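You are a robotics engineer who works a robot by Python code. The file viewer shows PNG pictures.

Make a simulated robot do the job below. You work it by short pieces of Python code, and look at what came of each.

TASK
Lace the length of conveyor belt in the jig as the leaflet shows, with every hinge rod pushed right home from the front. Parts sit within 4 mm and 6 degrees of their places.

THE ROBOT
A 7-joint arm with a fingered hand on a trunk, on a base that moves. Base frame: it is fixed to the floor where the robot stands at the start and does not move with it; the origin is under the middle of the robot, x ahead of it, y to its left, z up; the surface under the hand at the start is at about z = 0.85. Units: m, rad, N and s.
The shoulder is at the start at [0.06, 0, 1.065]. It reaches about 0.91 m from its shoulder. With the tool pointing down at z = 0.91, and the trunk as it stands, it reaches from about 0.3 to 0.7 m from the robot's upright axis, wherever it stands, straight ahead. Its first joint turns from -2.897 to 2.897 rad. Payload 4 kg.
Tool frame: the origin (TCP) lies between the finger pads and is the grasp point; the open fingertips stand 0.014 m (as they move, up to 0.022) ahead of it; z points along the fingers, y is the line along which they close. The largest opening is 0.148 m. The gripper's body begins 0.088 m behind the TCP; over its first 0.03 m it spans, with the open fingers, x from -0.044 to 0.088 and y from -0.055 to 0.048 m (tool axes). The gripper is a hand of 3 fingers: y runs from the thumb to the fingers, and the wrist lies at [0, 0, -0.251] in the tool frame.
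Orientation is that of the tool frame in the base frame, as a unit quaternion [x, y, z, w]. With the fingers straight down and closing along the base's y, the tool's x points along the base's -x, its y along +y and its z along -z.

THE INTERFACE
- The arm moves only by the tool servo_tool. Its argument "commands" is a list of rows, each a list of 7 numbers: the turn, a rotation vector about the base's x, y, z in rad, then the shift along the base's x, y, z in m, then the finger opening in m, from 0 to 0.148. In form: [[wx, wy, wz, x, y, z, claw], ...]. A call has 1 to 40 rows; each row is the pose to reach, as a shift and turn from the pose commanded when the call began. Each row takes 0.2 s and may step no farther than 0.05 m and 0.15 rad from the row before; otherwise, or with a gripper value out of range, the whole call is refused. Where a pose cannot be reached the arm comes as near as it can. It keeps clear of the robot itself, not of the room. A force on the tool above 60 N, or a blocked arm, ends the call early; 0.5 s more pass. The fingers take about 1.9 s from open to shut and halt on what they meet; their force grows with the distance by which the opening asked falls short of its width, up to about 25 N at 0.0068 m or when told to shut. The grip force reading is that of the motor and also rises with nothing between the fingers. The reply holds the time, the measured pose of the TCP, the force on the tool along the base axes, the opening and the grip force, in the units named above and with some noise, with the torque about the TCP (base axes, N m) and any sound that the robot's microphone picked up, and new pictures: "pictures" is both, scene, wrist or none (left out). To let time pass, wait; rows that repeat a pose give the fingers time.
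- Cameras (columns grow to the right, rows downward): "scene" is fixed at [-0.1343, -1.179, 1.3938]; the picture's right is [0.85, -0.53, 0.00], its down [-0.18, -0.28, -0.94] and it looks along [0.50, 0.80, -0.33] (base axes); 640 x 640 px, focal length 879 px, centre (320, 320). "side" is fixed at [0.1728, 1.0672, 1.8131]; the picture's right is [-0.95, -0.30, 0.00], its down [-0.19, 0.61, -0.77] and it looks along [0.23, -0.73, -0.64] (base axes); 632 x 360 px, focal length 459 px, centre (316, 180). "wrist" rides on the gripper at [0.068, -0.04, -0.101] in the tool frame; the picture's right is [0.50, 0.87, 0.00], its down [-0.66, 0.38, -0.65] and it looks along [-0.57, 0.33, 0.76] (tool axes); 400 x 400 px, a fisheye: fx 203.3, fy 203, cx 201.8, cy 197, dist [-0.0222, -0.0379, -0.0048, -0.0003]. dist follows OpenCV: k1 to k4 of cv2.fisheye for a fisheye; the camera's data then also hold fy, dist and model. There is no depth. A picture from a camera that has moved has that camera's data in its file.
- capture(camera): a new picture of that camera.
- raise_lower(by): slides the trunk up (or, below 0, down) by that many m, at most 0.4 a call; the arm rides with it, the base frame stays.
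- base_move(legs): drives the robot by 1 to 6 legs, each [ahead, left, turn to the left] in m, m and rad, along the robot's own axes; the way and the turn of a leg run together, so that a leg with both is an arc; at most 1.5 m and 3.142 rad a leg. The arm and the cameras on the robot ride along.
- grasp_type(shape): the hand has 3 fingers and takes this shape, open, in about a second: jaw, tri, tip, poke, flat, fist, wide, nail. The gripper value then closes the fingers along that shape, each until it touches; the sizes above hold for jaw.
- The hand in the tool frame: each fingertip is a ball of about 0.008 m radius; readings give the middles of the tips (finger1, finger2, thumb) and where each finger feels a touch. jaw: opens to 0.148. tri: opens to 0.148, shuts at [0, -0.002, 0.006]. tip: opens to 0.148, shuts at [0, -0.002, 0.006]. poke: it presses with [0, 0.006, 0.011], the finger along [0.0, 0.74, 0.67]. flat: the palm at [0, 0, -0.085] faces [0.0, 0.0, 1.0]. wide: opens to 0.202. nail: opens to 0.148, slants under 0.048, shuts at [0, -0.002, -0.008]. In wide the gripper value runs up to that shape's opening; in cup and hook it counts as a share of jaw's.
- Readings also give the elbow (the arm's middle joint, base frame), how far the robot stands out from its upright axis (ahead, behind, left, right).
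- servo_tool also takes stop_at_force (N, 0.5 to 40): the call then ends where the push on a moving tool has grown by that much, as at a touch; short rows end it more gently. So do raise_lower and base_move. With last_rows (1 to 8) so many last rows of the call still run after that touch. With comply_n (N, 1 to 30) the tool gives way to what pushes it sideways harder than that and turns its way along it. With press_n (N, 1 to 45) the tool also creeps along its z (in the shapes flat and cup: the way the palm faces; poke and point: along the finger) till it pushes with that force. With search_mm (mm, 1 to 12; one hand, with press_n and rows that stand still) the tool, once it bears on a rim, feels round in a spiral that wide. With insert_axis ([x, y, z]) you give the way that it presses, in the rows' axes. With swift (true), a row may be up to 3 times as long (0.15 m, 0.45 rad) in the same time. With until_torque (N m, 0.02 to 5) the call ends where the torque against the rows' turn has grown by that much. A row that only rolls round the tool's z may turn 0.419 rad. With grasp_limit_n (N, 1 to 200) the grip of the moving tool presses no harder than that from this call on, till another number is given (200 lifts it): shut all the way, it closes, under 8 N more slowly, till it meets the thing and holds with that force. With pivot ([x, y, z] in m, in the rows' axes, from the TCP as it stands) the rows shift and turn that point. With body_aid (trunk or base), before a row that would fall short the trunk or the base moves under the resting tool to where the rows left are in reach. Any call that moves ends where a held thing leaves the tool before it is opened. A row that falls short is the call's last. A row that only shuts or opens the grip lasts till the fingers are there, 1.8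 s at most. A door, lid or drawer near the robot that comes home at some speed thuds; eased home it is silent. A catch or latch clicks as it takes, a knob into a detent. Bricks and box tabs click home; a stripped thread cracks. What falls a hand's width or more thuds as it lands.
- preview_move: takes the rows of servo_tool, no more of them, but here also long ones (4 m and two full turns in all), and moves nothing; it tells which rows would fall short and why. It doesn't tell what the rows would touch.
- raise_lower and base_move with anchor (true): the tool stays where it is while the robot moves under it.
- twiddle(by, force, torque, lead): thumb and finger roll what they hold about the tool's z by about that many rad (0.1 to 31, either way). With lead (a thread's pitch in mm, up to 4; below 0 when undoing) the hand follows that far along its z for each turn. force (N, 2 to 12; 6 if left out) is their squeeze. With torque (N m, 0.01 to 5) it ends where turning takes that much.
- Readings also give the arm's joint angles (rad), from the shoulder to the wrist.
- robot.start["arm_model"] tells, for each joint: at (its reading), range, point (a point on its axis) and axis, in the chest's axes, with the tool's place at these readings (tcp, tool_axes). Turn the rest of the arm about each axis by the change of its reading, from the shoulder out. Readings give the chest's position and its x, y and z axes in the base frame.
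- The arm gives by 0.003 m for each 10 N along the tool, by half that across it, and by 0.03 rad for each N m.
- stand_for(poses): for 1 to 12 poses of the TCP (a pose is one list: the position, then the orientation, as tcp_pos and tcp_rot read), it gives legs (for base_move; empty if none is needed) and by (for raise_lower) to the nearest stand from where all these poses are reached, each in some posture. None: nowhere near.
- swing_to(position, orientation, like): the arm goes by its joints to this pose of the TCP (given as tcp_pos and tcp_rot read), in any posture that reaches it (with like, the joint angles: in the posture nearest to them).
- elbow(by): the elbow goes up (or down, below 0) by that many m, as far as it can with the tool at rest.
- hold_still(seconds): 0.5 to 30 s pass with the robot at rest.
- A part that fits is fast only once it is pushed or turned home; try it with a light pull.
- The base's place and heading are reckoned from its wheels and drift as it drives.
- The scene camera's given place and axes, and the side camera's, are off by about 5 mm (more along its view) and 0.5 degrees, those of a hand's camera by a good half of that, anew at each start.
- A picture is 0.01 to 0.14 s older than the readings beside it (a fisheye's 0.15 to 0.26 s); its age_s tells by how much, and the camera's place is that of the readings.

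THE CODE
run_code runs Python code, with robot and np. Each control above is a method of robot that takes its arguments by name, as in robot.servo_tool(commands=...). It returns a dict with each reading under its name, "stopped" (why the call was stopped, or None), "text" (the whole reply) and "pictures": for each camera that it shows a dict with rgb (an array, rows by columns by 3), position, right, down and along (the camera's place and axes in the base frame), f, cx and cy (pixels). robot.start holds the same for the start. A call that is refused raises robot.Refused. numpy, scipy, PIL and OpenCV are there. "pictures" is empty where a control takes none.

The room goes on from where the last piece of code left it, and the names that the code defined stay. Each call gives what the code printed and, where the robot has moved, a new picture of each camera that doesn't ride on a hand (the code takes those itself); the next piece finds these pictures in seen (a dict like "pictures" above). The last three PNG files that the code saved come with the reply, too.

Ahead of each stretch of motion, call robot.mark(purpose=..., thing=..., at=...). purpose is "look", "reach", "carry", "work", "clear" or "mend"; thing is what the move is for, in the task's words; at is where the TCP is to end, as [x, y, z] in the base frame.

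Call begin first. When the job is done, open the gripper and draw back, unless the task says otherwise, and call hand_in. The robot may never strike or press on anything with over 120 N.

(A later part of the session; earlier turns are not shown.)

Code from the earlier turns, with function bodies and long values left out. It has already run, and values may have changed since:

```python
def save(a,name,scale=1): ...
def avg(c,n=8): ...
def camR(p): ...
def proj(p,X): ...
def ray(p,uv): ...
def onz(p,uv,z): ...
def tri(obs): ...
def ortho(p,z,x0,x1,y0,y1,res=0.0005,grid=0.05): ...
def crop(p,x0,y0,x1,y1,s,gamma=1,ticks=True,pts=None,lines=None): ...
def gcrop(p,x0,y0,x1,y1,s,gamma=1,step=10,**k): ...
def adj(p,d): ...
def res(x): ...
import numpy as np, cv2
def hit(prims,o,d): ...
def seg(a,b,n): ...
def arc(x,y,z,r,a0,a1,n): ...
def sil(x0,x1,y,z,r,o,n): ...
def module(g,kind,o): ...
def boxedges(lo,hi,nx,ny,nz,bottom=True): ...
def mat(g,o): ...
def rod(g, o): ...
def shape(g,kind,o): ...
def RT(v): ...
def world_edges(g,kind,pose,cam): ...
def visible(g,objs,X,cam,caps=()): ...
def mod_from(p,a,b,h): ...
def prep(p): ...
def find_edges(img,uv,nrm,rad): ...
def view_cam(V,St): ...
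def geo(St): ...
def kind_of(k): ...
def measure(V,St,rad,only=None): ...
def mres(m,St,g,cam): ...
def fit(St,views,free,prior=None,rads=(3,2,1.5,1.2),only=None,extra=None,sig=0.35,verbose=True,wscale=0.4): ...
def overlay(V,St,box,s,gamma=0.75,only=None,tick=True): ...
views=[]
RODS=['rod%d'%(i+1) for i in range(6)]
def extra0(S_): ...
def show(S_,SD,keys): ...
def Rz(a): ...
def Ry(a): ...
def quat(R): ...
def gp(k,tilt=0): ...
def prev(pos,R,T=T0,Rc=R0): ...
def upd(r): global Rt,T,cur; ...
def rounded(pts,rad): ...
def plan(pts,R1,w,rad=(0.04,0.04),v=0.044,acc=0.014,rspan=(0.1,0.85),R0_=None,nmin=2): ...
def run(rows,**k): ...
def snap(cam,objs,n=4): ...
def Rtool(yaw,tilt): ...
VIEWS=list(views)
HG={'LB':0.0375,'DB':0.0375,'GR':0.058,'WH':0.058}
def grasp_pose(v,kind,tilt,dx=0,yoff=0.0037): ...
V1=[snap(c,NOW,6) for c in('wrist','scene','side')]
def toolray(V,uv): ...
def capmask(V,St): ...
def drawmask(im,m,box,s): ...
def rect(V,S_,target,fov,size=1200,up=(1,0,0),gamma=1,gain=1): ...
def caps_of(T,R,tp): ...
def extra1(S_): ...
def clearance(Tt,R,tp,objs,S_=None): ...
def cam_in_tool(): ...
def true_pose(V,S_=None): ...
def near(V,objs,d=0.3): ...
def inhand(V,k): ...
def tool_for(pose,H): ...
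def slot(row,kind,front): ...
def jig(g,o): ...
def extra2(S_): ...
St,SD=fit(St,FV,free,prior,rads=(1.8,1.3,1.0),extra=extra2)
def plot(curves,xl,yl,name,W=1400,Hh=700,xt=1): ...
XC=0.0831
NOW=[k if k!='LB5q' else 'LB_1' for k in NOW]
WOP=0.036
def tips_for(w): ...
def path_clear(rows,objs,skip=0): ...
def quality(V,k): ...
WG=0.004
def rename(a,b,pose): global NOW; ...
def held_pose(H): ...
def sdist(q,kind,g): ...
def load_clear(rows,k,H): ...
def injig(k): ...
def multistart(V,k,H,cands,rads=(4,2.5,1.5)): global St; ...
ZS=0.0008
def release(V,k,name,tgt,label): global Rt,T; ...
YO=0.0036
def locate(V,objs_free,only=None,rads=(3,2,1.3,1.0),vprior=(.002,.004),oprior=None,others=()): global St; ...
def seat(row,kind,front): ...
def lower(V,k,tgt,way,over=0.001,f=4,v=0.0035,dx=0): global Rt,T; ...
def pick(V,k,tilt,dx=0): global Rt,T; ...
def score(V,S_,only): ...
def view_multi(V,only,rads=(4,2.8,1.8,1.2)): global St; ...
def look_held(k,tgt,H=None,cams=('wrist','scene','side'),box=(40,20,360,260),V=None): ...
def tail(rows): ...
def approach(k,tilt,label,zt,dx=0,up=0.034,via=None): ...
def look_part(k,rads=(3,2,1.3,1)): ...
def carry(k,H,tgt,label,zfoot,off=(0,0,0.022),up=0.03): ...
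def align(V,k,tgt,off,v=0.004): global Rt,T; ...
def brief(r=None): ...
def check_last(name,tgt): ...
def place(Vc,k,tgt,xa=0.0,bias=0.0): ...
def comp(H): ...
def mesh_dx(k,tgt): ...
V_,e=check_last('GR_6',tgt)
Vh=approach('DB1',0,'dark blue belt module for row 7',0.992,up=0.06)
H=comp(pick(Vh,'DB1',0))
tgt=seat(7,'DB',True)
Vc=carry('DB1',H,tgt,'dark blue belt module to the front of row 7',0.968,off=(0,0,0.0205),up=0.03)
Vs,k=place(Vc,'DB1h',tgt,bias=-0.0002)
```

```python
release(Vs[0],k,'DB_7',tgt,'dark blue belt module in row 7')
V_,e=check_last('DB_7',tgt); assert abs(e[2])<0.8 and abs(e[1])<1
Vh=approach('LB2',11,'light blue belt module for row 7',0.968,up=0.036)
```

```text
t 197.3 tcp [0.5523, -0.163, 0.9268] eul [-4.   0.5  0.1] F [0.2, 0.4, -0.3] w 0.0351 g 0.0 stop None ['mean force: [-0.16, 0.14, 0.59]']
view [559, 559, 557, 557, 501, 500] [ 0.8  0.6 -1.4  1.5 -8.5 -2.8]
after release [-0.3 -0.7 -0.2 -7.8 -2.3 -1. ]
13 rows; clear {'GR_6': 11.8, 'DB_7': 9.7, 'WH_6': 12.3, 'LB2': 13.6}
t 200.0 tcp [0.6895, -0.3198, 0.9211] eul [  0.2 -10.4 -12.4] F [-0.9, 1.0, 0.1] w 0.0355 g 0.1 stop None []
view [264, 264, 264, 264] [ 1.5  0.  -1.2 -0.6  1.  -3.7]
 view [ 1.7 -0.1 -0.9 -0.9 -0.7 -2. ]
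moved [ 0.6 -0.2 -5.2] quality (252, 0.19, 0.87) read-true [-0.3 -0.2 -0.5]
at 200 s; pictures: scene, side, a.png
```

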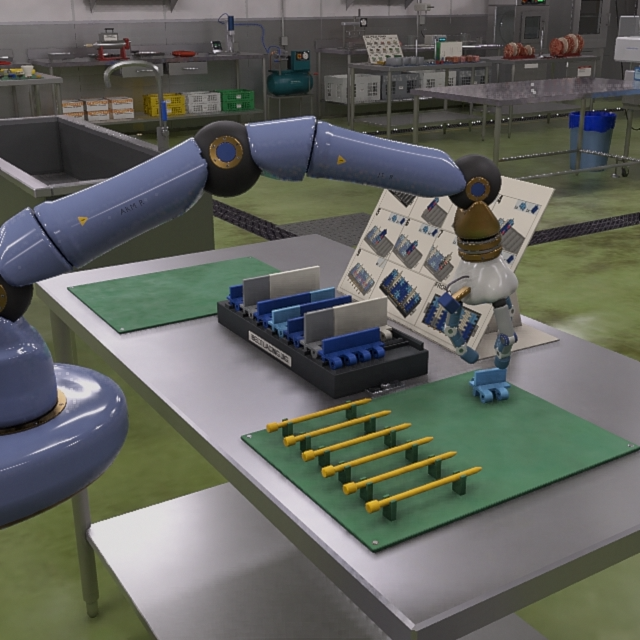

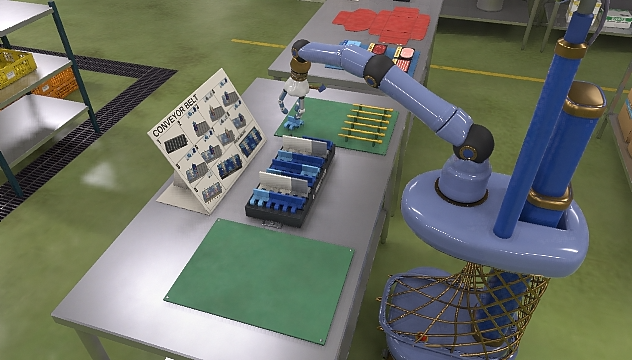

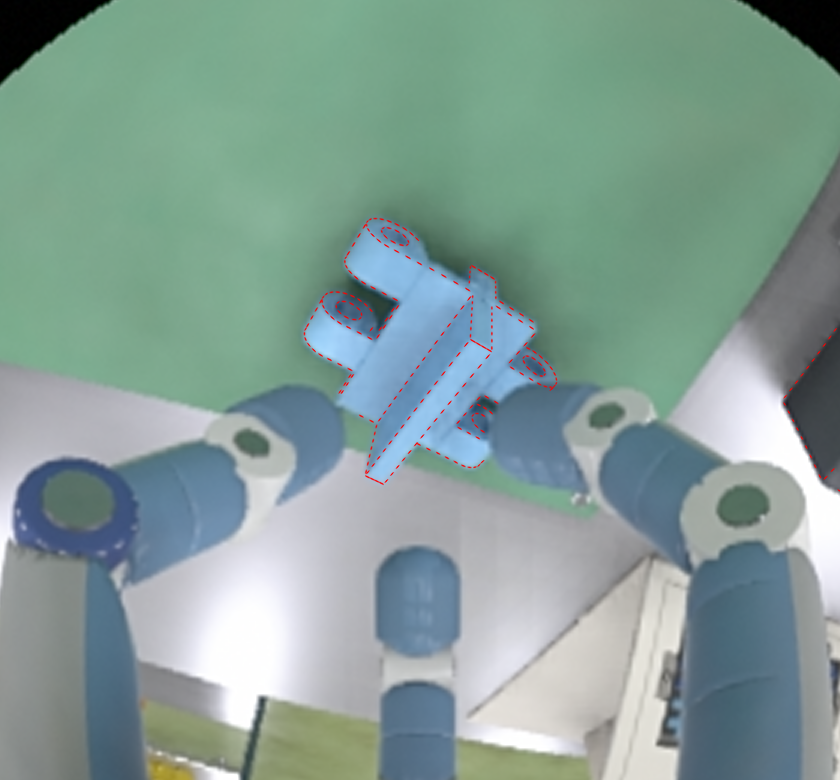

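```python
HG['LB']=0.0395
H=comp(pick(Vh,'LB2',11))
tgt=seat(7,'LB',False)
Vc=carry('LB2',H,tgt,'light blue belt module to the back of row 7',0.928,off=(0.005,0,0.0205),up=0.05)
assert quality(Vc[0],'LB2h')[2]>0.7
Vs,k=place(Vc,'LB2h',tgt,xa=0.0005,bias=0.0)
```

```text
t 201.2 tcp [0.6891, -0.3194, 0.8918] eul [ -0.1 -11.  -13.1] F [1.0, 0.2, 0.3] w 0.0355 g 0.0 stop None []
t 202.7 tcp [0.6892, -0.3193, 0.8919] eul [ -0.1 -11.  -13.1] F [-0.1, 1.1, -0.6] w 0.0077 g 11.7 stop None ['mean force: [0.25, -0.01, -0.11]', 'touch: [[0.0036, 0.0005, 0.0044], [-0.0051, 0.0023, 0.0041], [0.0, -0.0061, 0.0063]]']
[[0.0065, 0.0051, 0.005], [-0.0071, 0.006, 0.0034], [0.0008, -0.0109, 0.0065]] read-goal [ 0.4  0.7 -1.3]
13 rows; load clear {'DB_7': 6.2, 'WH_6': 5.4, 'jig': 7.3}
t 205.5 tcp [0.6307, -0.1639, 0.9476] eul [ -2.1 -11.   -0.5] F [0.2, 0.4, 0.2] w 0.0069 g 10.2 stop None ['touch: [[0.0031, 0.0017, 0.0049], [-0.0039, 0.0025, 0.0035], [-0.0001, -0.0067, 0.0058]]']
view [600, 600, 600, 599, 278] [ 0.5 -1.3 -0.3  2.6 -1.1 -1.2]
[108, 108, 108, 108, 58, 53, 46]
 view [ 0.4 -1.1 -0.4  2.1 -1.6 -0.9]
off target [  4.4  -0.4  21.4  44.2 -15.2  -3.3] quality (172, 0.24, 0.81) (49, 0.06, 0.88)
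   GR_6 [-0.6 -0.2 -2.1]   DB_7 [-0.3 -0.4  0.1]   WH_6 [-0.1  0.3 -2.1]
in hand [ 0.0046 -0.0027  0.0366] [-4.5 10.3 -0.8] shift [-3.4  2.  -3.4]
t 206.5 tcp [0.6269, -0.1611, 0.9431] eul [ -4.8 -10.    0.1] F [0.1, -0.2, -1.4] w 0.0069 g 9.7 stop None ['touch: [[0.003, 0.0018, 0.0051], [-0.0039, 0.0026, 0.0035], [-0.0002, -0.0058, 0.0065]]']
view [611, 611, 611, 611, 277] [ 0.3  0.6 -1.8  5.6 -5.4 -0.8]
[108, 108, 108, 108, 108, 107, 107]
 view [ 0.3  0.6 -1.7  5.5 -5.8 -0.6]
off target [ 1.   0.5 18.9  3.  -2.1 -0.7] quality (166, 0.25, 0.84) (47, 0.1, 0.89)
   GR_6 [-0.6 -0.1 -3.2]   DB_7 [-0.3 -0.4  0.5]   WH_6 [-0.1  0.3 -0.9]
in hand [ 0.0049 -0.0028  0.0358] shift [ -1.   -0.4 -18.9] turn [-0.003   0.0021  0.0007]
t 208.2 tcp [0.6284, -0.1615, 0.9339] eul [ -4.8 -10.1   0.1] F [-0.3, -0.5, -0.7] w 0.0069 g 10.4 stop stopped in row 6: the force on the tool changed by as much as was asked; the commanded pos ['touch: [[0.003, 0.0019, 0.0041], [-0.0038, 0.0019, 0.0036], [-0.0003, -0.0064, 0.0055]]']
7 rows; left [ -1.6   0.6 -10.2]
view [567, 567, 567, 566, 419] [ 0.4  0.5 -1.7  2.5 -3.7 -1.1]
[96, 96, 95, 95, 94, 94, 93]
 view [ 0.3  0.5 -1.7  2.6 -3.8 -1.4]
off target [  0.5  -0.6   8.  -10.1  16.6  -1. ] quality (158, 0.24, 0.77) (46, 0.08, 0.93)
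   GR_6 [-0.5 -0.1 -3.5]   DB_7 [-0.4 -0.4  0.8]   WH_6 [-0.   0.4 -1. ]
at 208 s; pictures: scene, side, a.png
```

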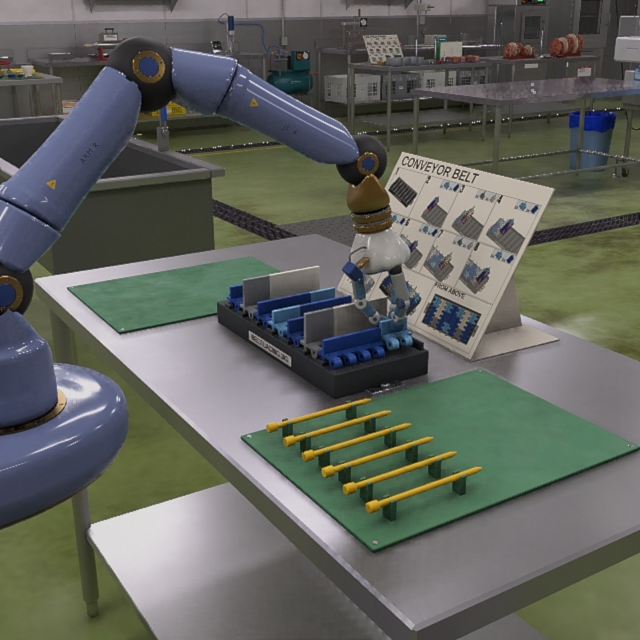

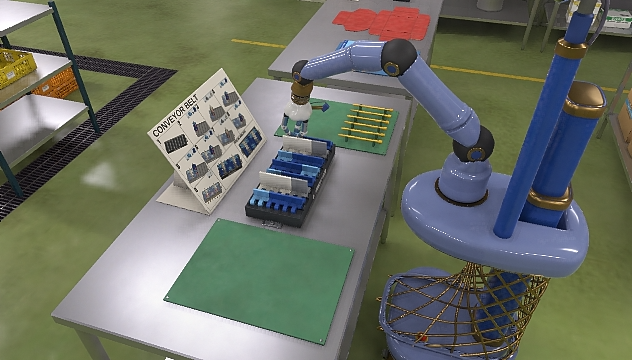

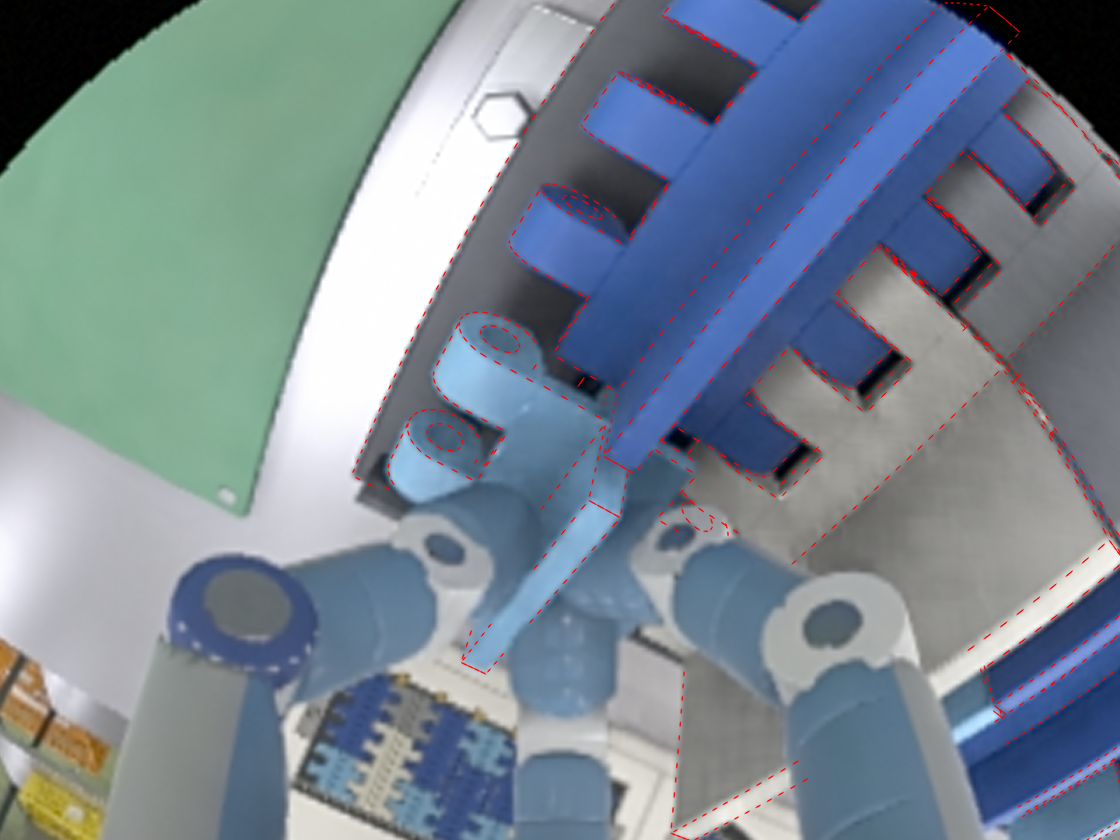

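```python
H=inhand(Vs[0],k); print(H[0],true_pose(Vs[0])[0],cur['tcp_pos'])
rv=[0.008,-0.008,0]
rows=[rv+[-0.0013,0.0003,0,WG]]+[rv+[-0.0013,0.0003,-z,WG] for z in(0.003,0.006,0.0085,0.0105,0.0112)]
run(rows,stop_at_force=4)
rename(k,k+'y',held_pose(H)); k=k+'y'
Vs=look_held(k,tgt,H)
```

```text
[ 0.0051 -0.0029  0.0365] [ 0.6275 -0.1613  0.9324] [0.6284, -0.1615, 0.9339]
t 210.1 tcp [0.6258, -0.161, 0.9256] eul [ -4.5 -10.3  -0.1] F [-0.8, 1.0, 2.1] w 0.0067 g 10.3 stop stopped in row 6: the force on the tool changed by as much as was asked; the commanded pos ['touch: [[0.0033, 0.0023, 0.005], [-0.0045, 0.002, 0.0042], [0.0, -0.0073, 0.0063]]']
view [558, 558, 558, 558, 235] [ 0.8 -0.9 -0.5  0.4 -3.4 -0.5]
[83, 83, 82, 82, 82, 82, 82]
 view [ 0.8 -0.9 -0.4  0.4 -3.8 -0.5]
off target [-0.3 -0.3 -0.1 -8.2 -6.3  0.7] quality (137, 0.26, 0.82) (51, 0.14, 0.8)
   GR_6 [-0.6 -0.2 -2.8]   DB_7 [-0.4 -0.5  0.4]   WH_6 [-0.   0.4 -0.7]
at 210 s; pictures: scene, side, a.png
```

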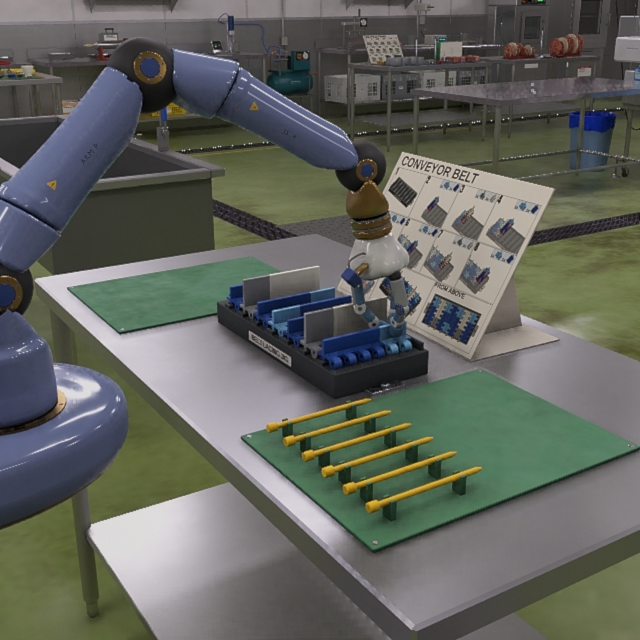

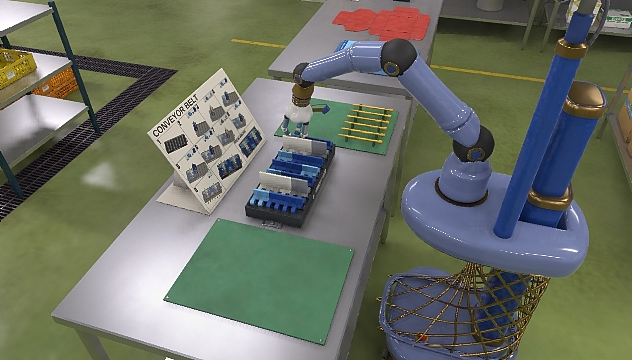

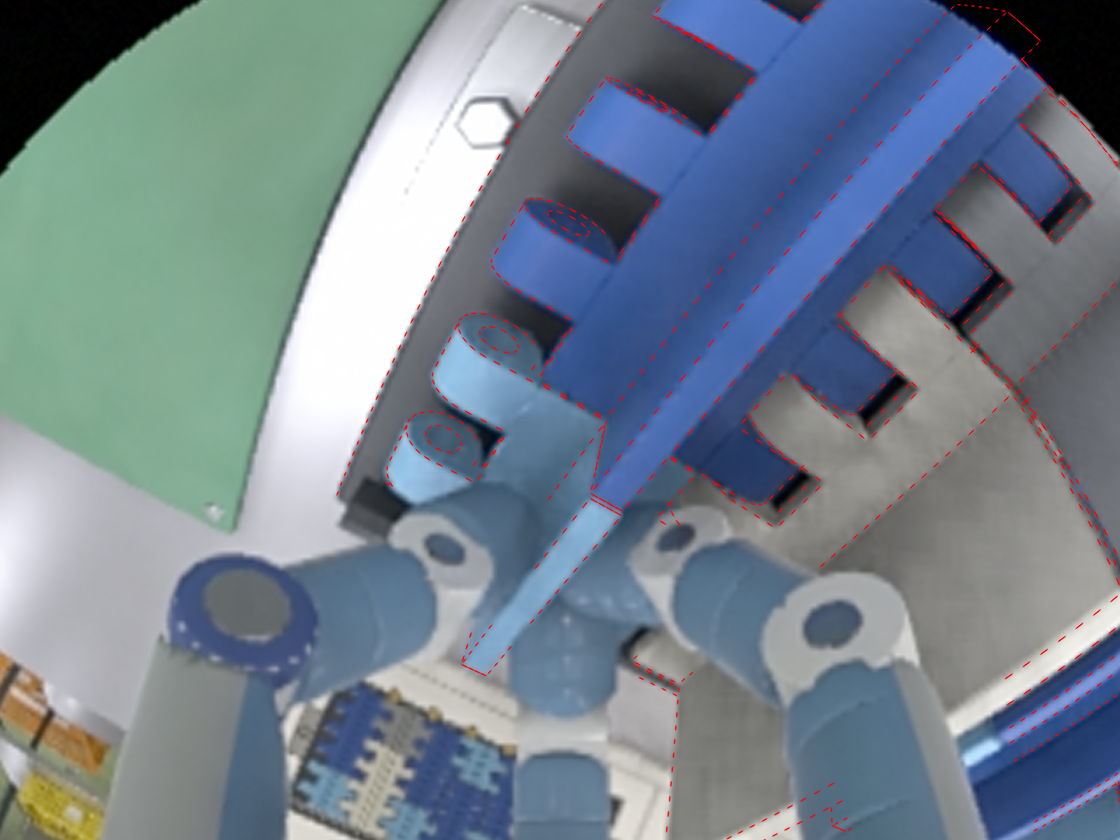

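```python
cam=view_cam(views[0],St); zm=St['DB1'][2]; r6=St['rod6']
print('rod6',r6)
for nm,uv in dict(f_bot_fr=(391.7,520.5),f_bot_br=(395.5,519),f_bot_fl=(382.3,513),b_bot_fr=(460.7,495.2),b_bot_br=(464.8,493.8),b_bot_fl=(451.6,488.5)).items():
    print(nm,((onz(cam,uv,zm)-r6[:3])*1000).round(1))
X=onz(cam,(391.7,520.5),zm)
for h in(0.02,0.023,0.026,0.029): print(h,proj(cam,X+[0,0,h]))
# leaflet plan from the close hand view
V=Vc[0]; cm=view_cam(V,St)
corners=[tri([(view_cam(views[0],St),a),(view_cam(views[1],St),b)])[0] for a,b in [((336.6,289.6),(209,215)),((471.4,360.6),(266.7,139.7)),((555,189),(222,67.8)),((402.4,152),(147.3,132.5))]]
print(np.array(corners))
ims=[]
for V in [v for v in VIEWS if v['cam']=='wrist' and v['id'] in St and v['tcp'][0]>0.59 and -0.2<v['tcp'][1]<0.2][::3][-8:]:
    u,w=np.meshgrid(np.linspace(0,1,800),np.linspace(0.34,0,200)); c=np.array(corners)
    P=c[0]+u[...,None]*(c[1]-c[0])+w[...,None]*(c[3]-c[0]); uv=proj(view_cam(V,St),P).astype(np.float32)
    ims.append(cv2.remap(V['p']['rgb'],uv[...,0],uv[...,1],cv2.INTER_CUBIC))
ims+= [ims[0]*0]*(8-len(ims))
save(np.vstack([np.hstack(ims[i:i+2]) for i in range(0,8,2)]),'a.png')
```

```text
rod6 [ 0.3432 -0.5099  0.8767  0.      0.     -0.0013]
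f_bot_fr [ 28.2  -6.7 -22.9]
f_bot_br [ 33.6  -6.5 -22.9]
f_bot_fl [ 28.3  11.2 -22.9]
b_bot_fr [127.   -7.1 -22.9]
b_bot_br [133.1  -7.3 -22.9]
b_bot_fl [127.8  10.1 -22.9]
0.02 [392.1037 504.7883]
0.023 [392.1648 502.4123]
0.026 [392.226  500.0312]
0.029 [392.2873 497.645 ]
[[ 0.772   0.2124  0.8514]
 [ 0.7549 -0.2099  0.8502]
 [ 0.9023 -0.2177  1.1116]
 [ 0.9203  0.2029  1.1124]]
at 210 s; pictures: a.png
```

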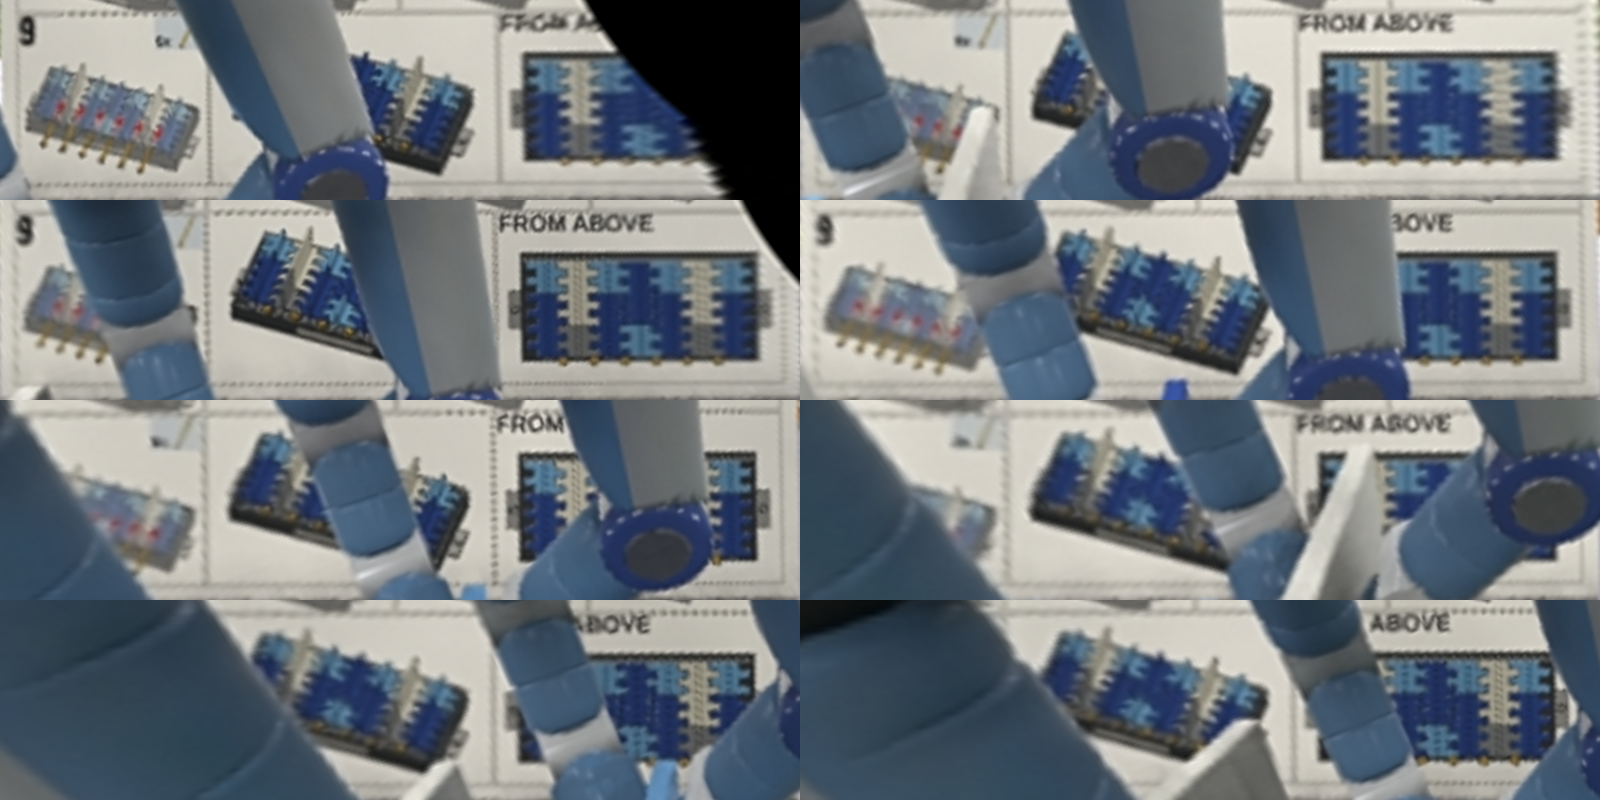

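```python
RV=[v for v in VIEWS if v['cam']=='wrist' and v['id'] in St and v['tcp'][1]<-0.24 and v['tcp'][0]<0.62]
print([(v['id'],v['tcp'].round(2)) for v in RV])
fr={k:[0,1,2,5] for k in RODS}; fr.update({'g_'+k:[0] for k in('rr','tl','tr','rl','hd','hl')})
ex=lambda S_: np.array([(S_[k][2]-S_['rod1'][2])/0.0001 for k in RODS]+[S_[k][5]/0.003 for k in RODS])
St,SD=fit(St,RV+[views[0],V1[2]],fr,{'g_'+k:(St['g_'+k].copy(),0.001) for k in('rr','tl','tr','rl','hd','hl')},rads=(2.5,1.8,1.2),only=RODS,extra=ex)
for k in RODS: print(k,St[k])
print({k:round(St['g_'+k][0]*1000,2) for k in('rr','tl','tr','rl','hd','hl')})
save(overlay(RV[-1],St,(200,10,340,150),7,only=RODS),'a.png')
def hinge(i):
    """front of hinge i (1..6): centre of the first hole"""
    J=St['jig']; return J[:3]+Rz(J[5])@[XC-0.0762,(3.5-i)*0.0508,ZS+St['g_zk'][0]]
BELT=[o for o in NOW if injig(o)]+[k]
BELT=[o for o in NOW if injig(o)]
for i in(1,2,3):
    for tilt in(0,8,15):
        out=[]
        for d in(0.035,0.04,0.045,0.05,0.055,0.06):
            R=Rtool(0,tilt); c=hinge(i)+[d-0.162+0.062,0,0]; p=c-R@[0,-YO,0.005]
            out.append(min(list(clearance(p,R,tips_for(0.02),BELT+['jig']).values())+[15]))
        print(i,tilt,out)
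```

```text
[('v59wrist', array([ 0.55, -0.25,  0.97])), ('v61wrist', array([ 0.61, -0.29,  0.92])), ('v84wrist', array([ 0.58, -0.39,  0.92])), ('v110wrist', array([ 0.57, -0.49,  0.92]))]
n 1075 med 0.286
rod1 [ 0.3431 -0.2849  0.8762  0.      0.      0.0011]
rod2 [ 0.3433 -0.3295  0.8762  0.      0.     -0.0002]
rod3 [ 0.3434 -0.3744  0.8762  0.      0.     -0.0002]
rod4 [ 0.3435 -0.4193  0.8762  0.      0.     -0.0002]
rod5 [ 0.3434 -0.4644  0.8762  0.      0.      0.0001]
rod6 [ 0.3437 -0.5093  0.8762  0.      0.     -0.0004]
{'rr': np.float64(3.31), 'tl': np.float64(7.81), 'tr': np.float64(1.29), 'rl': np.float64(162.26), 'hd': np.float64(5.2), 'hl': np.float64(12.19)}
1 0 [14.6, 10.1, 5.4, 1.1, -3.4, -8.1]
1 8 [15, 15, 12.1, 7.3, 2.7, -2.0]
1 15 [15, 15, 15, 12.2, 7.3, 2.5]
2 0 [9.2, 4.2, -0.7, -5.5, -8.9, -10.7]
2 8 [15, 11.2, 6.2, 1.3, -3.6, -8.1]
2 15 [15, 15, 13.1, 8.1, 3.2, -1.7]
3 0 [14.2, 9.7, 5.0, 0.7, -3.8, -8.5]
3 8 [15, 15, 11.6, 6.9, 2.3, -2.5]
3 15 [15, 15, 15, 11.8, 6.9, 2.1]
at 210 s; pictures: a.png
```

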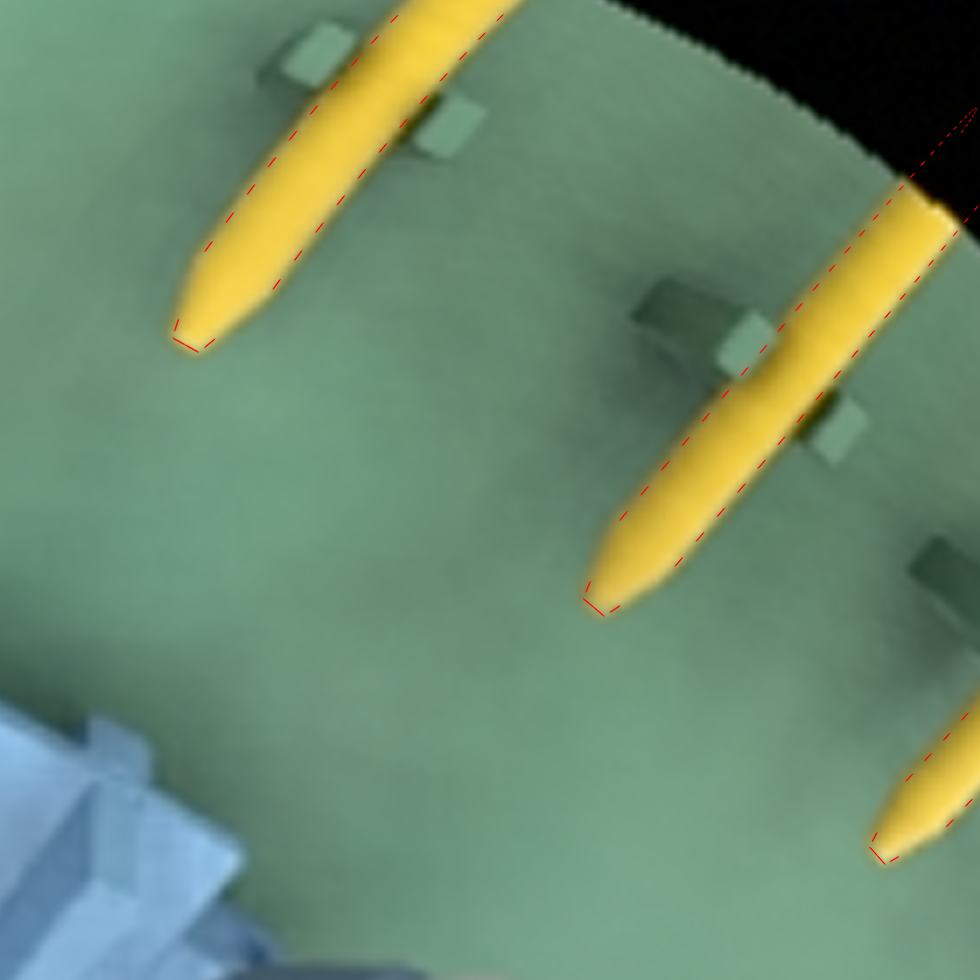

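```python
lib5=r'''
def rack(g,o):
    P=[]
    for x in(0.031,0.1305):
        P+=[('b',(x-.003,-.0085,-.023),(x+.003,.0085,-.0034)),('b',(x-.003,.0045,-.004),(x+.003,.0085,.003)),('b',(x-.003,-.0085,-.004),(x+.003,-.0045,.003))]
    return P,[seg([0.031,0,-.015],[0.032,0,-.015],1)]
def shape(g,kind,o):
    if kind=='jig': return jig(g,o)
    if kind=='mat': return mat(g,o)
    if kind=='rod': return rod(g,o)
    if kind=='rack': return rack(g,o)
    return module(g,kind,o)
def kind_of(k):
    for n in('jig','mat','rod','rack'):
        if k.startswith(n): return n
    return k[:2]
'''
exec(lib5); St['g_rr'][0]=0.0032
for i,k_ in enumerate(RODS): St['rack%d'%(i+1)]=St[k_].copy(); NOW.append('rack%d'%(i+1))
WR=0.028; RTILT=8; ROFF=np.array([0,-0.0038,0.005])
def rod_grasp(v,gx):
    R=Rtool(v[5],RTILT); return v[:3]+Rz(v[5])@[gx,0,0]-R@ROFF,R
for gx in(0.058,0.062,0.066,0.07):
    g_,R_=rod_grasp(St['rod6'],gx); print(gx,clearance(g_,R_,tips_for(WR),NOW))
GX=0.066
WOP_=WOP; WOP=0.022
release(Vs[0],k,'LB_7',tgt,'light blue belt module in row 7'); WOP=WOP_
V_,e=check_last('LB_7',tgt); assert abs(e[2])<0.8 and abs(e[1])<1
```

```text
0.058 {'rod5': 9.3, 'rod6': 1.8, 'rack5': 5.3, 'rack6': -1.7}
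0.062 {'rod5': 9.3, 'rod6': 1.8, 'rack5': 4.6, 'rack6': 0.0}
0.066 {'rod5': 9.3, 'rod6': 1.8, 'rack5': 4.6, 'rack6': 1.8}
0.07 {'rod5': 9.3, 'rod6': 1.8, 'rack5': 4.6, 'rack6': 3.9}
t 211.3 tcp [0.6246, -0.1609, 0.9248] eul [ -4.5 -10.3  -0.1] F [-0.2, -0.1, 0.3] w 0.0232 g 0.1 stop None ['mean force: [0.02, -0.06, 0.29]']
view [513, 513, 513, 513, 226] [ 0.8 -0.9 -0.5  0.5 -4.2 -0.7]
after release [-284.7 -342.7    0.     0.     0.    -0.8]
Traceback (most recent call last):
  File "code70", line 29, in <module>
    V_,e=check_last('LB_7',tgt); assert abs(e[2])<0.8 and abs(e[1])<1
                                        ^^^^^^^^^^^^^^^^^^^^^^^^^^^^^
AssertionError
at 211 s; pictures: scene, side
```

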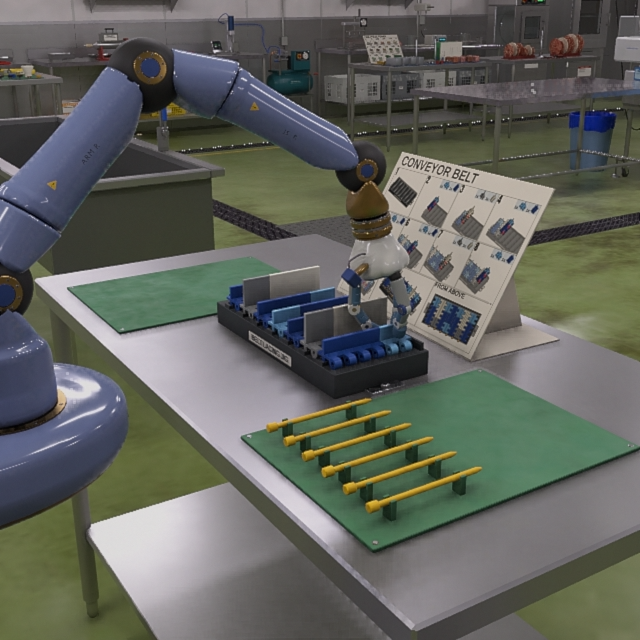

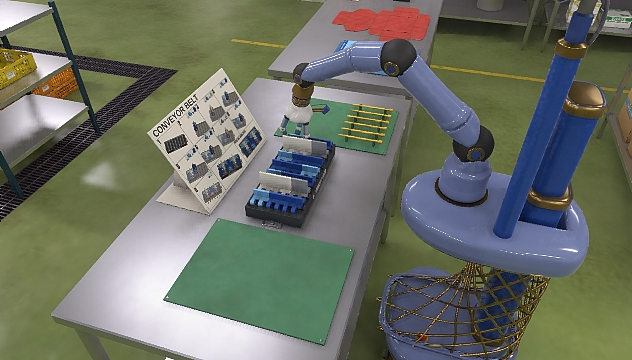

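```python
print(NOW)
old=[o for o in NOW if o.startswith('LB2')][0]
NOW=[('rod6' if o=='LB_7' else o) for o in NOW]
p=St[old].copy(); p[2]=tgt[2]; p[3:5]=0; rename(old,'LB_7',p); print(NOW)
V_,e=check_last('LB_7',tgt); assert abs(e[2])<0.8 and abs(e[1])<1
BELT=[o for o in NOW if injig(o)]
GX=0.067
def approach_rod(kk,label,pts,rad,w0=None):
    g_,R_=rod_grasp(St[kk],GX); hv=g_+[0,0,0.026]
    rows=tail(plan(pts(hv)+[hv],R_,(lambda u:WR if u>0.1 else w0) if w0 else WR,rad=rad,v=0.042,acc=0.010,rspan=(0.15,0.85)))
    cl=path_clear(rows,NOW,1); print(len(rows),'rows; clear',cl)
    assert min(list(cl.values())+[9])>1.0
    pv=robot.preview_move(commands=[[float(x) for x in r] for r in rows])['text']; assert pv.startswith('every row'),pv
    robot.mark(purpose='reach',thing=label,at=g_.tolist())
    run(rows)
    return look_rod(kk)
def look_rod(kk):
    V=snap('wrist',NOW,4); Vs_=snap('scene',NOW,4); old=St[kk].copy()
    only=[o for o in NOW if o in RODS]
    locate(V,{},only=only,rads=(4,2.5,1.5),vprior=(.0012,.003))
    locate(V,{kk:[0,1,5]},only=only,rads=(2,1.3,1),vprior=(.0012,.003),oprior={kk:(old,[.001]*3+[.003]*3)},others=[Vs_])
    V['q']=quality(V,kk); print('moved',((St[kk]-old)[[0,1,5]]*1000).round(1),'quality',V['q'],'read-true',((V['tcp']-true_pose(V)[0])*1000).round(1))
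    save(overlay(V,St,(60,20,340,280),3,only=only),'a.png'); return V
T,Rt=true_pose(V_[0])
Vh=approach_rod('rod6','first hinge rod',lambda hv:[np.r_[T[:2],0.966],np.r_[hv[:2],0.95]],[(0.018,0.04),(0.09,0.04)],w0=0.022)
```

```text
['LB_3', 'LB2haxy', 'LB_4', 'LB_5', 'GR_6', 'DB_7', 'DB_5', 'DB_4', 'DB_3', 'DB_1', 'LB_1', 'WH_6', 'WH_2', 'GR_2', 'jig', 'rod1', 'rod2', 'rod3', 'rod4', 'rod5', 'LB_7', 'rack1', 'rack2', 'rack3', 'rack4', 'rack5', 'rack6']
['LB_3', 'LB_7', 'LB_4', 'LB_5', 'GR_6', 'DB_7', 'DB_5', 'DB_4', 'DB_3', 'DB_1', 'LB_1', 'WH_6', 'WH_2', 'GR_2', 'jig', 'rod1', 'rod2', 'rod3', 'rod4', 'rod5', 'rod6', 'rack1', 'rack2', 'rack3', 'rack4', 'rack5', 'rack6']
view [512, 512, 511, 511, 226] [ 0.8 -0.9 -0.5  0.4 -4.1 -0.7]
after release [-0.6 -0.6 -0.1 -3.8 -1.4  5.4]
18 rows; clear {'LB_7': 5.3, 'DB_7': 7.8, 'WH_6': 10.0, 'rod6': 12.6}
t 215.1 tcp [0.4095, -0.5049, 0.9077] eul [-0.1 -8.1  0.1] F [0.2, 0.0, 0.0] w 0.0287 g 0.0 stop None []
 view [1.  0.4 0.1 3.4 0.1 0.5]
moved [-0.1 -0.3  0.3] quality (101, 0.27, 0.78) read-true [ 0.2  0.3 -0.8]
at 215 s; pictures: scene, side, a.png
```

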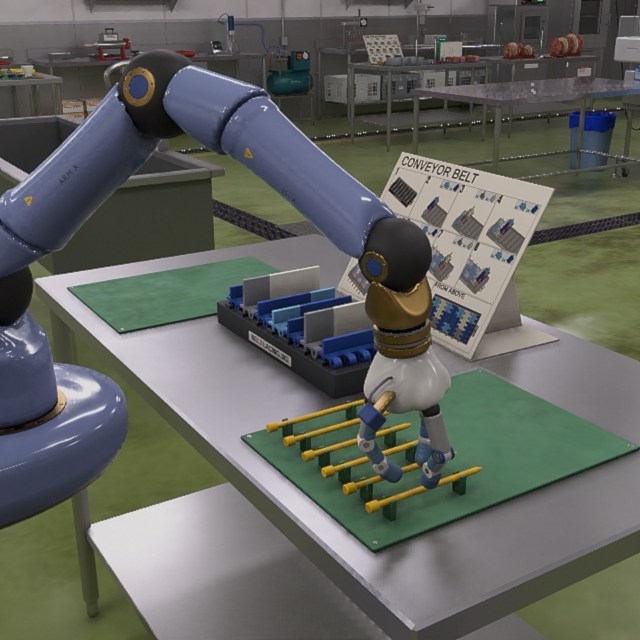

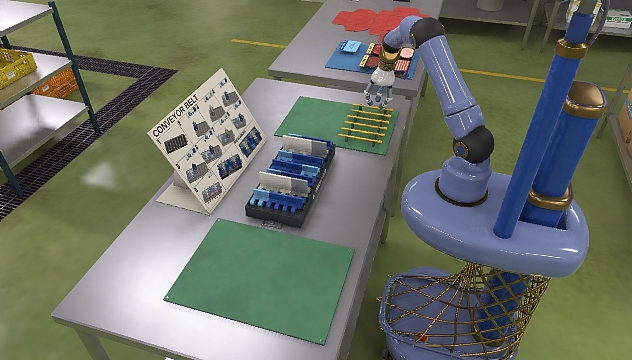

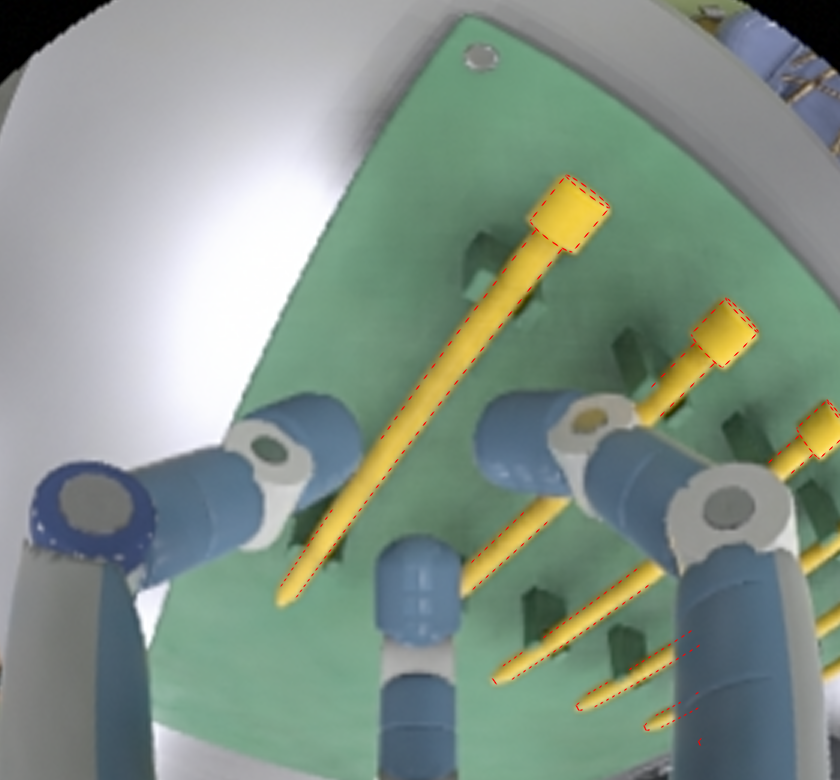

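```python
import inspect
print(St['rod6'].round(4), RODS, RTILT, ROFF, GX, WR, WG)
Tt_,R_t=true_pose(Vh); print(Tt_.round(4), T.round(4)); print(R_t.round(3))
g_,R_=rod_grasp(St['rod6'],GX); print(g_.round(4)); print(R_.round(3))
print({k:(np.round(St[k],5).tolist()) for k in St if k.startswith('g_')})
print(cur['text'])
save(overlay(Vh,St,(0,0,400,400),2.4,only=[o for o in NOW if o in RODS]),'a.png')
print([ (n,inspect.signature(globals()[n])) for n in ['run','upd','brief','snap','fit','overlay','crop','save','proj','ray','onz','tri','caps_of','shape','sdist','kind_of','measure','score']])
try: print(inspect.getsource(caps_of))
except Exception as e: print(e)
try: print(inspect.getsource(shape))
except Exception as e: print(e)
```

```text
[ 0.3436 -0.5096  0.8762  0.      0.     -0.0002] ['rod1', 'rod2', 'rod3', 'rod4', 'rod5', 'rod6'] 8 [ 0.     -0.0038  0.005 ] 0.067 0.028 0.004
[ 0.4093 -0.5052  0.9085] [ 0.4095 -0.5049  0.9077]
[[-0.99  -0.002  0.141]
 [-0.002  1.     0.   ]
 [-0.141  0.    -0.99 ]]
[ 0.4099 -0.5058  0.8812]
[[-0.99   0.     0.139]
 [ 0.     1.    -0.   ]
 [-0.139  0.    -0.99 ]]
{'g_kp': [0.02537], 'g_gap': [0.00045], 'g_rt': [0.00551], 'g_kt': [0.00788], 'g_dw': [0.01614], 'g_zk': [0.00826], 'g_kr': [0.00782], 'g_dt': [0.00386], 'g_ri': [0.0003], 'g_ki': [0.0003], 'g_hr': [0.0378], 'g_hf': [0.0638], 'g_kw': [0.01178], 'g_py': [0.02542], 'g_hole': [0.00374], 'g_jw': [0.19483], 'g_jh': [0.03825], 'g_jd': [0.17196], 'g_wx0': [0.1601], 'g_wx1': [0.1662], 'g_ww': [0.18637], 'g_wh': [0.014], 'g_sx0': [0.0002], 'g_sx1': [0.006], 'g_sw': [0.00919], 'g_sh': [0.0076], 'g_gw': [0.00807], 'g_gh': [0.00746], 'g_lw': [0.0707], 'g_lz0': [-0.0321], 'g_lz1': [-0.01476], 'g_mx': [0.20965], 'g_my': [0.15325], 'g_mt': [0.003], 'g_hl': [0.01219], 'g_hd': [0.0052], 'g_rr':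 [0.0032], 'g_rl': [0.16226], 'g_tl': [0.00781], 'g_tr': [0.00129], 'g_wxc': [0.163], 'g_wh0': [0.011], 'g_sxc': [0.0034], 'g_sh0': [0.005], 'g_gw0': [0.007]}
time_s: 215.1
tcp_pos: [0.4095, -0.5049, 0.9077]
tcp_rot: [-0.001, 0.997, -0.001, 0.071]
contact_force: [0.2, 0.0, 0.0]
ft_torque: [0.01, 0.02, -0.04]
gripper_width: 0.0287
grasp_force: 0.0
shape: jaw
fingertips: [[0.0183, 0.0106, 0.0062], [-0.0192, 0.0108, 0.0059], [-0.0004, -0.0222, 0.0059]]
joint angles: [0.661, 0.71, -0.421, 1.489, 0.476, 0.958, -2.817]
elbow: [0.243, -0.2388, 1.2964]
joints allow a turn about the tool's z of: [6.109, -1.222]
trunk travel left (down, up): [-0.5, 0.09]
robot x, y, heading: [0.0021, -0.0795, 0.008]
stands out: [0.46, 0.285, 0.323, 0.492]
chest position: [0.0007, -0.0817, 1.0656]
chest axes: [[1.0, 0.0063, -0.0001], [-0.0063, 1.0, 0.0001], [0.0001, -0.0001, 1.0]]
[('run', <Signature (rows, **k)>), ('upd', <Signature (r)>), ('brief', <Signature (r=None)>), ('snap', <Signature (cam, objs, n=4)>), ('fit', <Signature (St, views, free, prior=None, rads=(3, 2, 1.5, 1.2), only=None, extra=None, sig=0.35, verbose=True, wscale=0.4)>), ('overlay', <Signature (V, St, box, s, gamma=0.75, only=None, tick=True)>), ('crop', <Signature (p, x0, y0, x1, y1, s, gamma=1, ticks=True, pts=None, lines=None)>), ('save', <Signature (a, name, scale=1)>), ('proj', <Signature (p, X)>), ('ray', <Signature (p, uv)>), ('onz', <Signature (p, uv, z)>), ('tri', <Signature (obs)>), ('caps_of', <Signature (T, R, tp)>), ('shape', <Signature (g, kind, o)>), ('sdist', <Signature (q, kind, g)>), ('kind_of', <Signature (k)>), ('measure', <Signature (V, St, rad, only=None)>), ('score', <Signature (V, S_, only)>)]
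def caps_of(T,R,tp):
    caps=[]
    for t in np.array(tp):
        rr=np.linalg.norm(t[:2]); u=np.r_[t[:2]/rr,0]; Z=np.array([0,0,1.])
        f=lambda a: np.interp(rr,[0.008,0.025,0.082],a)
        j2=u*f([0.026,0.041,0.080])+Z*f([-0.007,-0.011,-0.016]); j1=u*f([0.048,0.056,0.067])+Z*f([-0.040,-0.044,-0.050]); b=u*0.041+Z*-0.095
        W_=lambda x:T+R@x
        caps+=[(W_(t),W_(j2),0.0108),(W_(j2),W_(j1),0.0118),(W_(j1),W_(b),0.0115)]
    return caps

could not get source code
at 215 s; pictures: a.png
```

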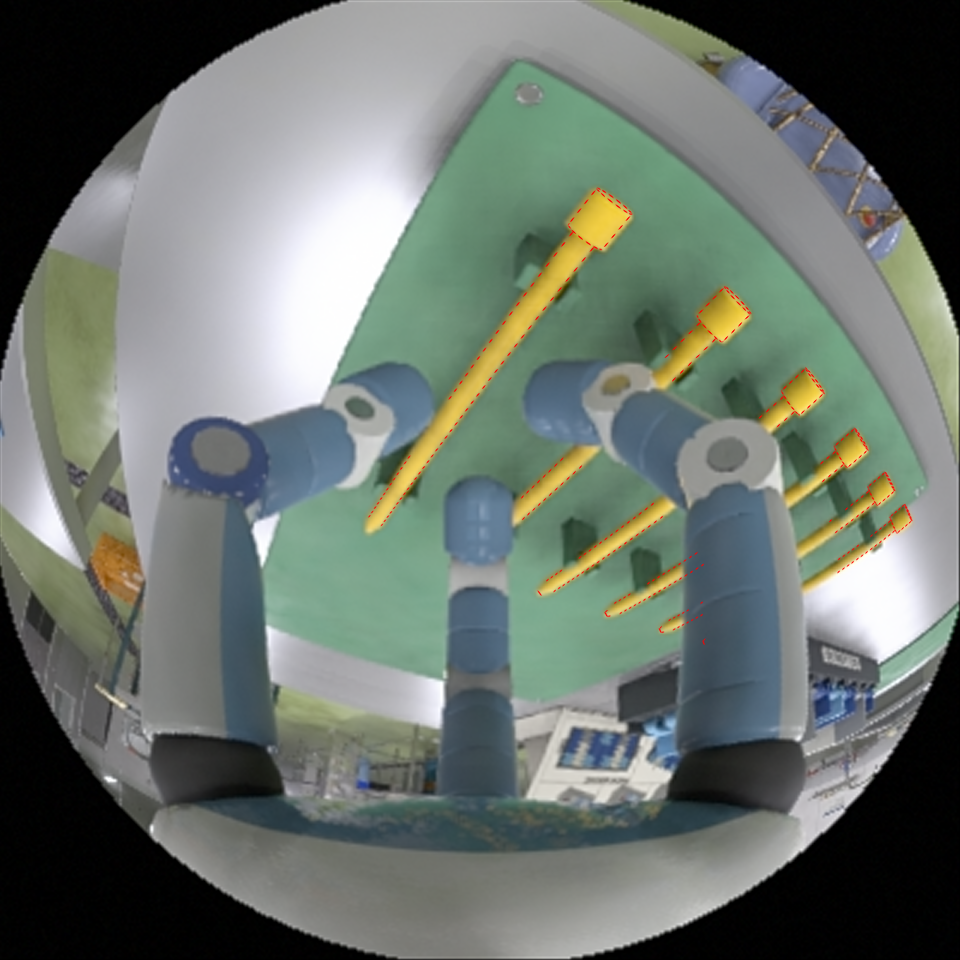

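```python
def grab_rod(kk,V):
    global T,Rt
    T,Rt=true_pose(V); g_,R_=rod_grasp(St[kk],GX)
    rows=plan([g_],R_,WR,v=0.014,acc=0.007)
    cl=path_clear(rows,NOW); print(len(rows),'rows, clear',cl)
    assert min(list(cl.values())+[9])>0.5
    rows=rows+[list(rows[-1][:6])+[WG]]
    run(rows+[rows[-1]],grasp_limit_n=15)
    print(cur['fingertips'] if 'fingertips' in cur else cur['text'])
    V2=snap('wrist',NOW,4); return V2
Vg=grab_rod('rod6',Vh)
print(cur['text'])
only=[o for o in NOW if o in RODS and o!='rod6']
locate(Vg,{},only=only,rads=(3,2,1.3),vprior=(.0012,.003))
print(true_pose(Vg)[0].round(4))
save(overlay(Vg,St,(60,20,340,280),3,only=[o for o in NOW if o in RODS]),'a.png')
```

```text
4 rows, clear {'rod6': 1.8, 'rack6': 2.0, 'rack5': 4.8, 'rod5': 9.5}
t 217.7 tcp [0.412, -0.5072, 0.8825] eul [-0.1 -8.1  0.2] F [0.1, 0.1, 0.1] w 0.0101 g 12.6 stop None ['mean force: [-0.07, 0.03, 0.41]']
[[0.0066, 0.0035, 0.002], [-0.0061, 0.0047, 0.0016], [-0.0002, -0.0071, 0.0029]]
time_s: 217.7
tcp_pos: [0.412, -0.5072, 0.8825]
tcp_rot: [-0.002, 0.997, -0.001, 0.071]
contact_force: [0.1, 0.1, 0.1]
mean force: [-0.07, 0.03, 0.41]
ft_torque: [-0.01, 0.01, 0.02]
gripper_width: 0.0101
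grasp_force: 12.6
shape: jaw
fingertips: [[0.0066, 0.0035, 0.002], [-0.0061, 0.0047, 0.0016], [-0.0002, -0.0071, 0.0029]]
joint angles: [0.675, 0.752, -0.398, 1.497, 0.492, 0.906, -2.831]
elbow: [0.2525, -0.2496, 1.2855]
joints allow a turn about the tool's z of: [6.109, -1.222]
trunk travel left (down, up): [-0.5, 0.09]
robot x, y, heading: [0.0021, -0.0795, 0.008]
stands out: [0.454, 0.285, 0.323, 0.487]
chest position: [0.0007, -0.0817, 1.0656]
chest axes: [[1.0, 0.0064, -0.0001], [-0.0064, 1.0, 0.0001], [0.0001, -0.0001, 1.0]]
[ 0.4113 -0.5061  0.8814]
at 218 s; pictures: scene, side, a.png
```

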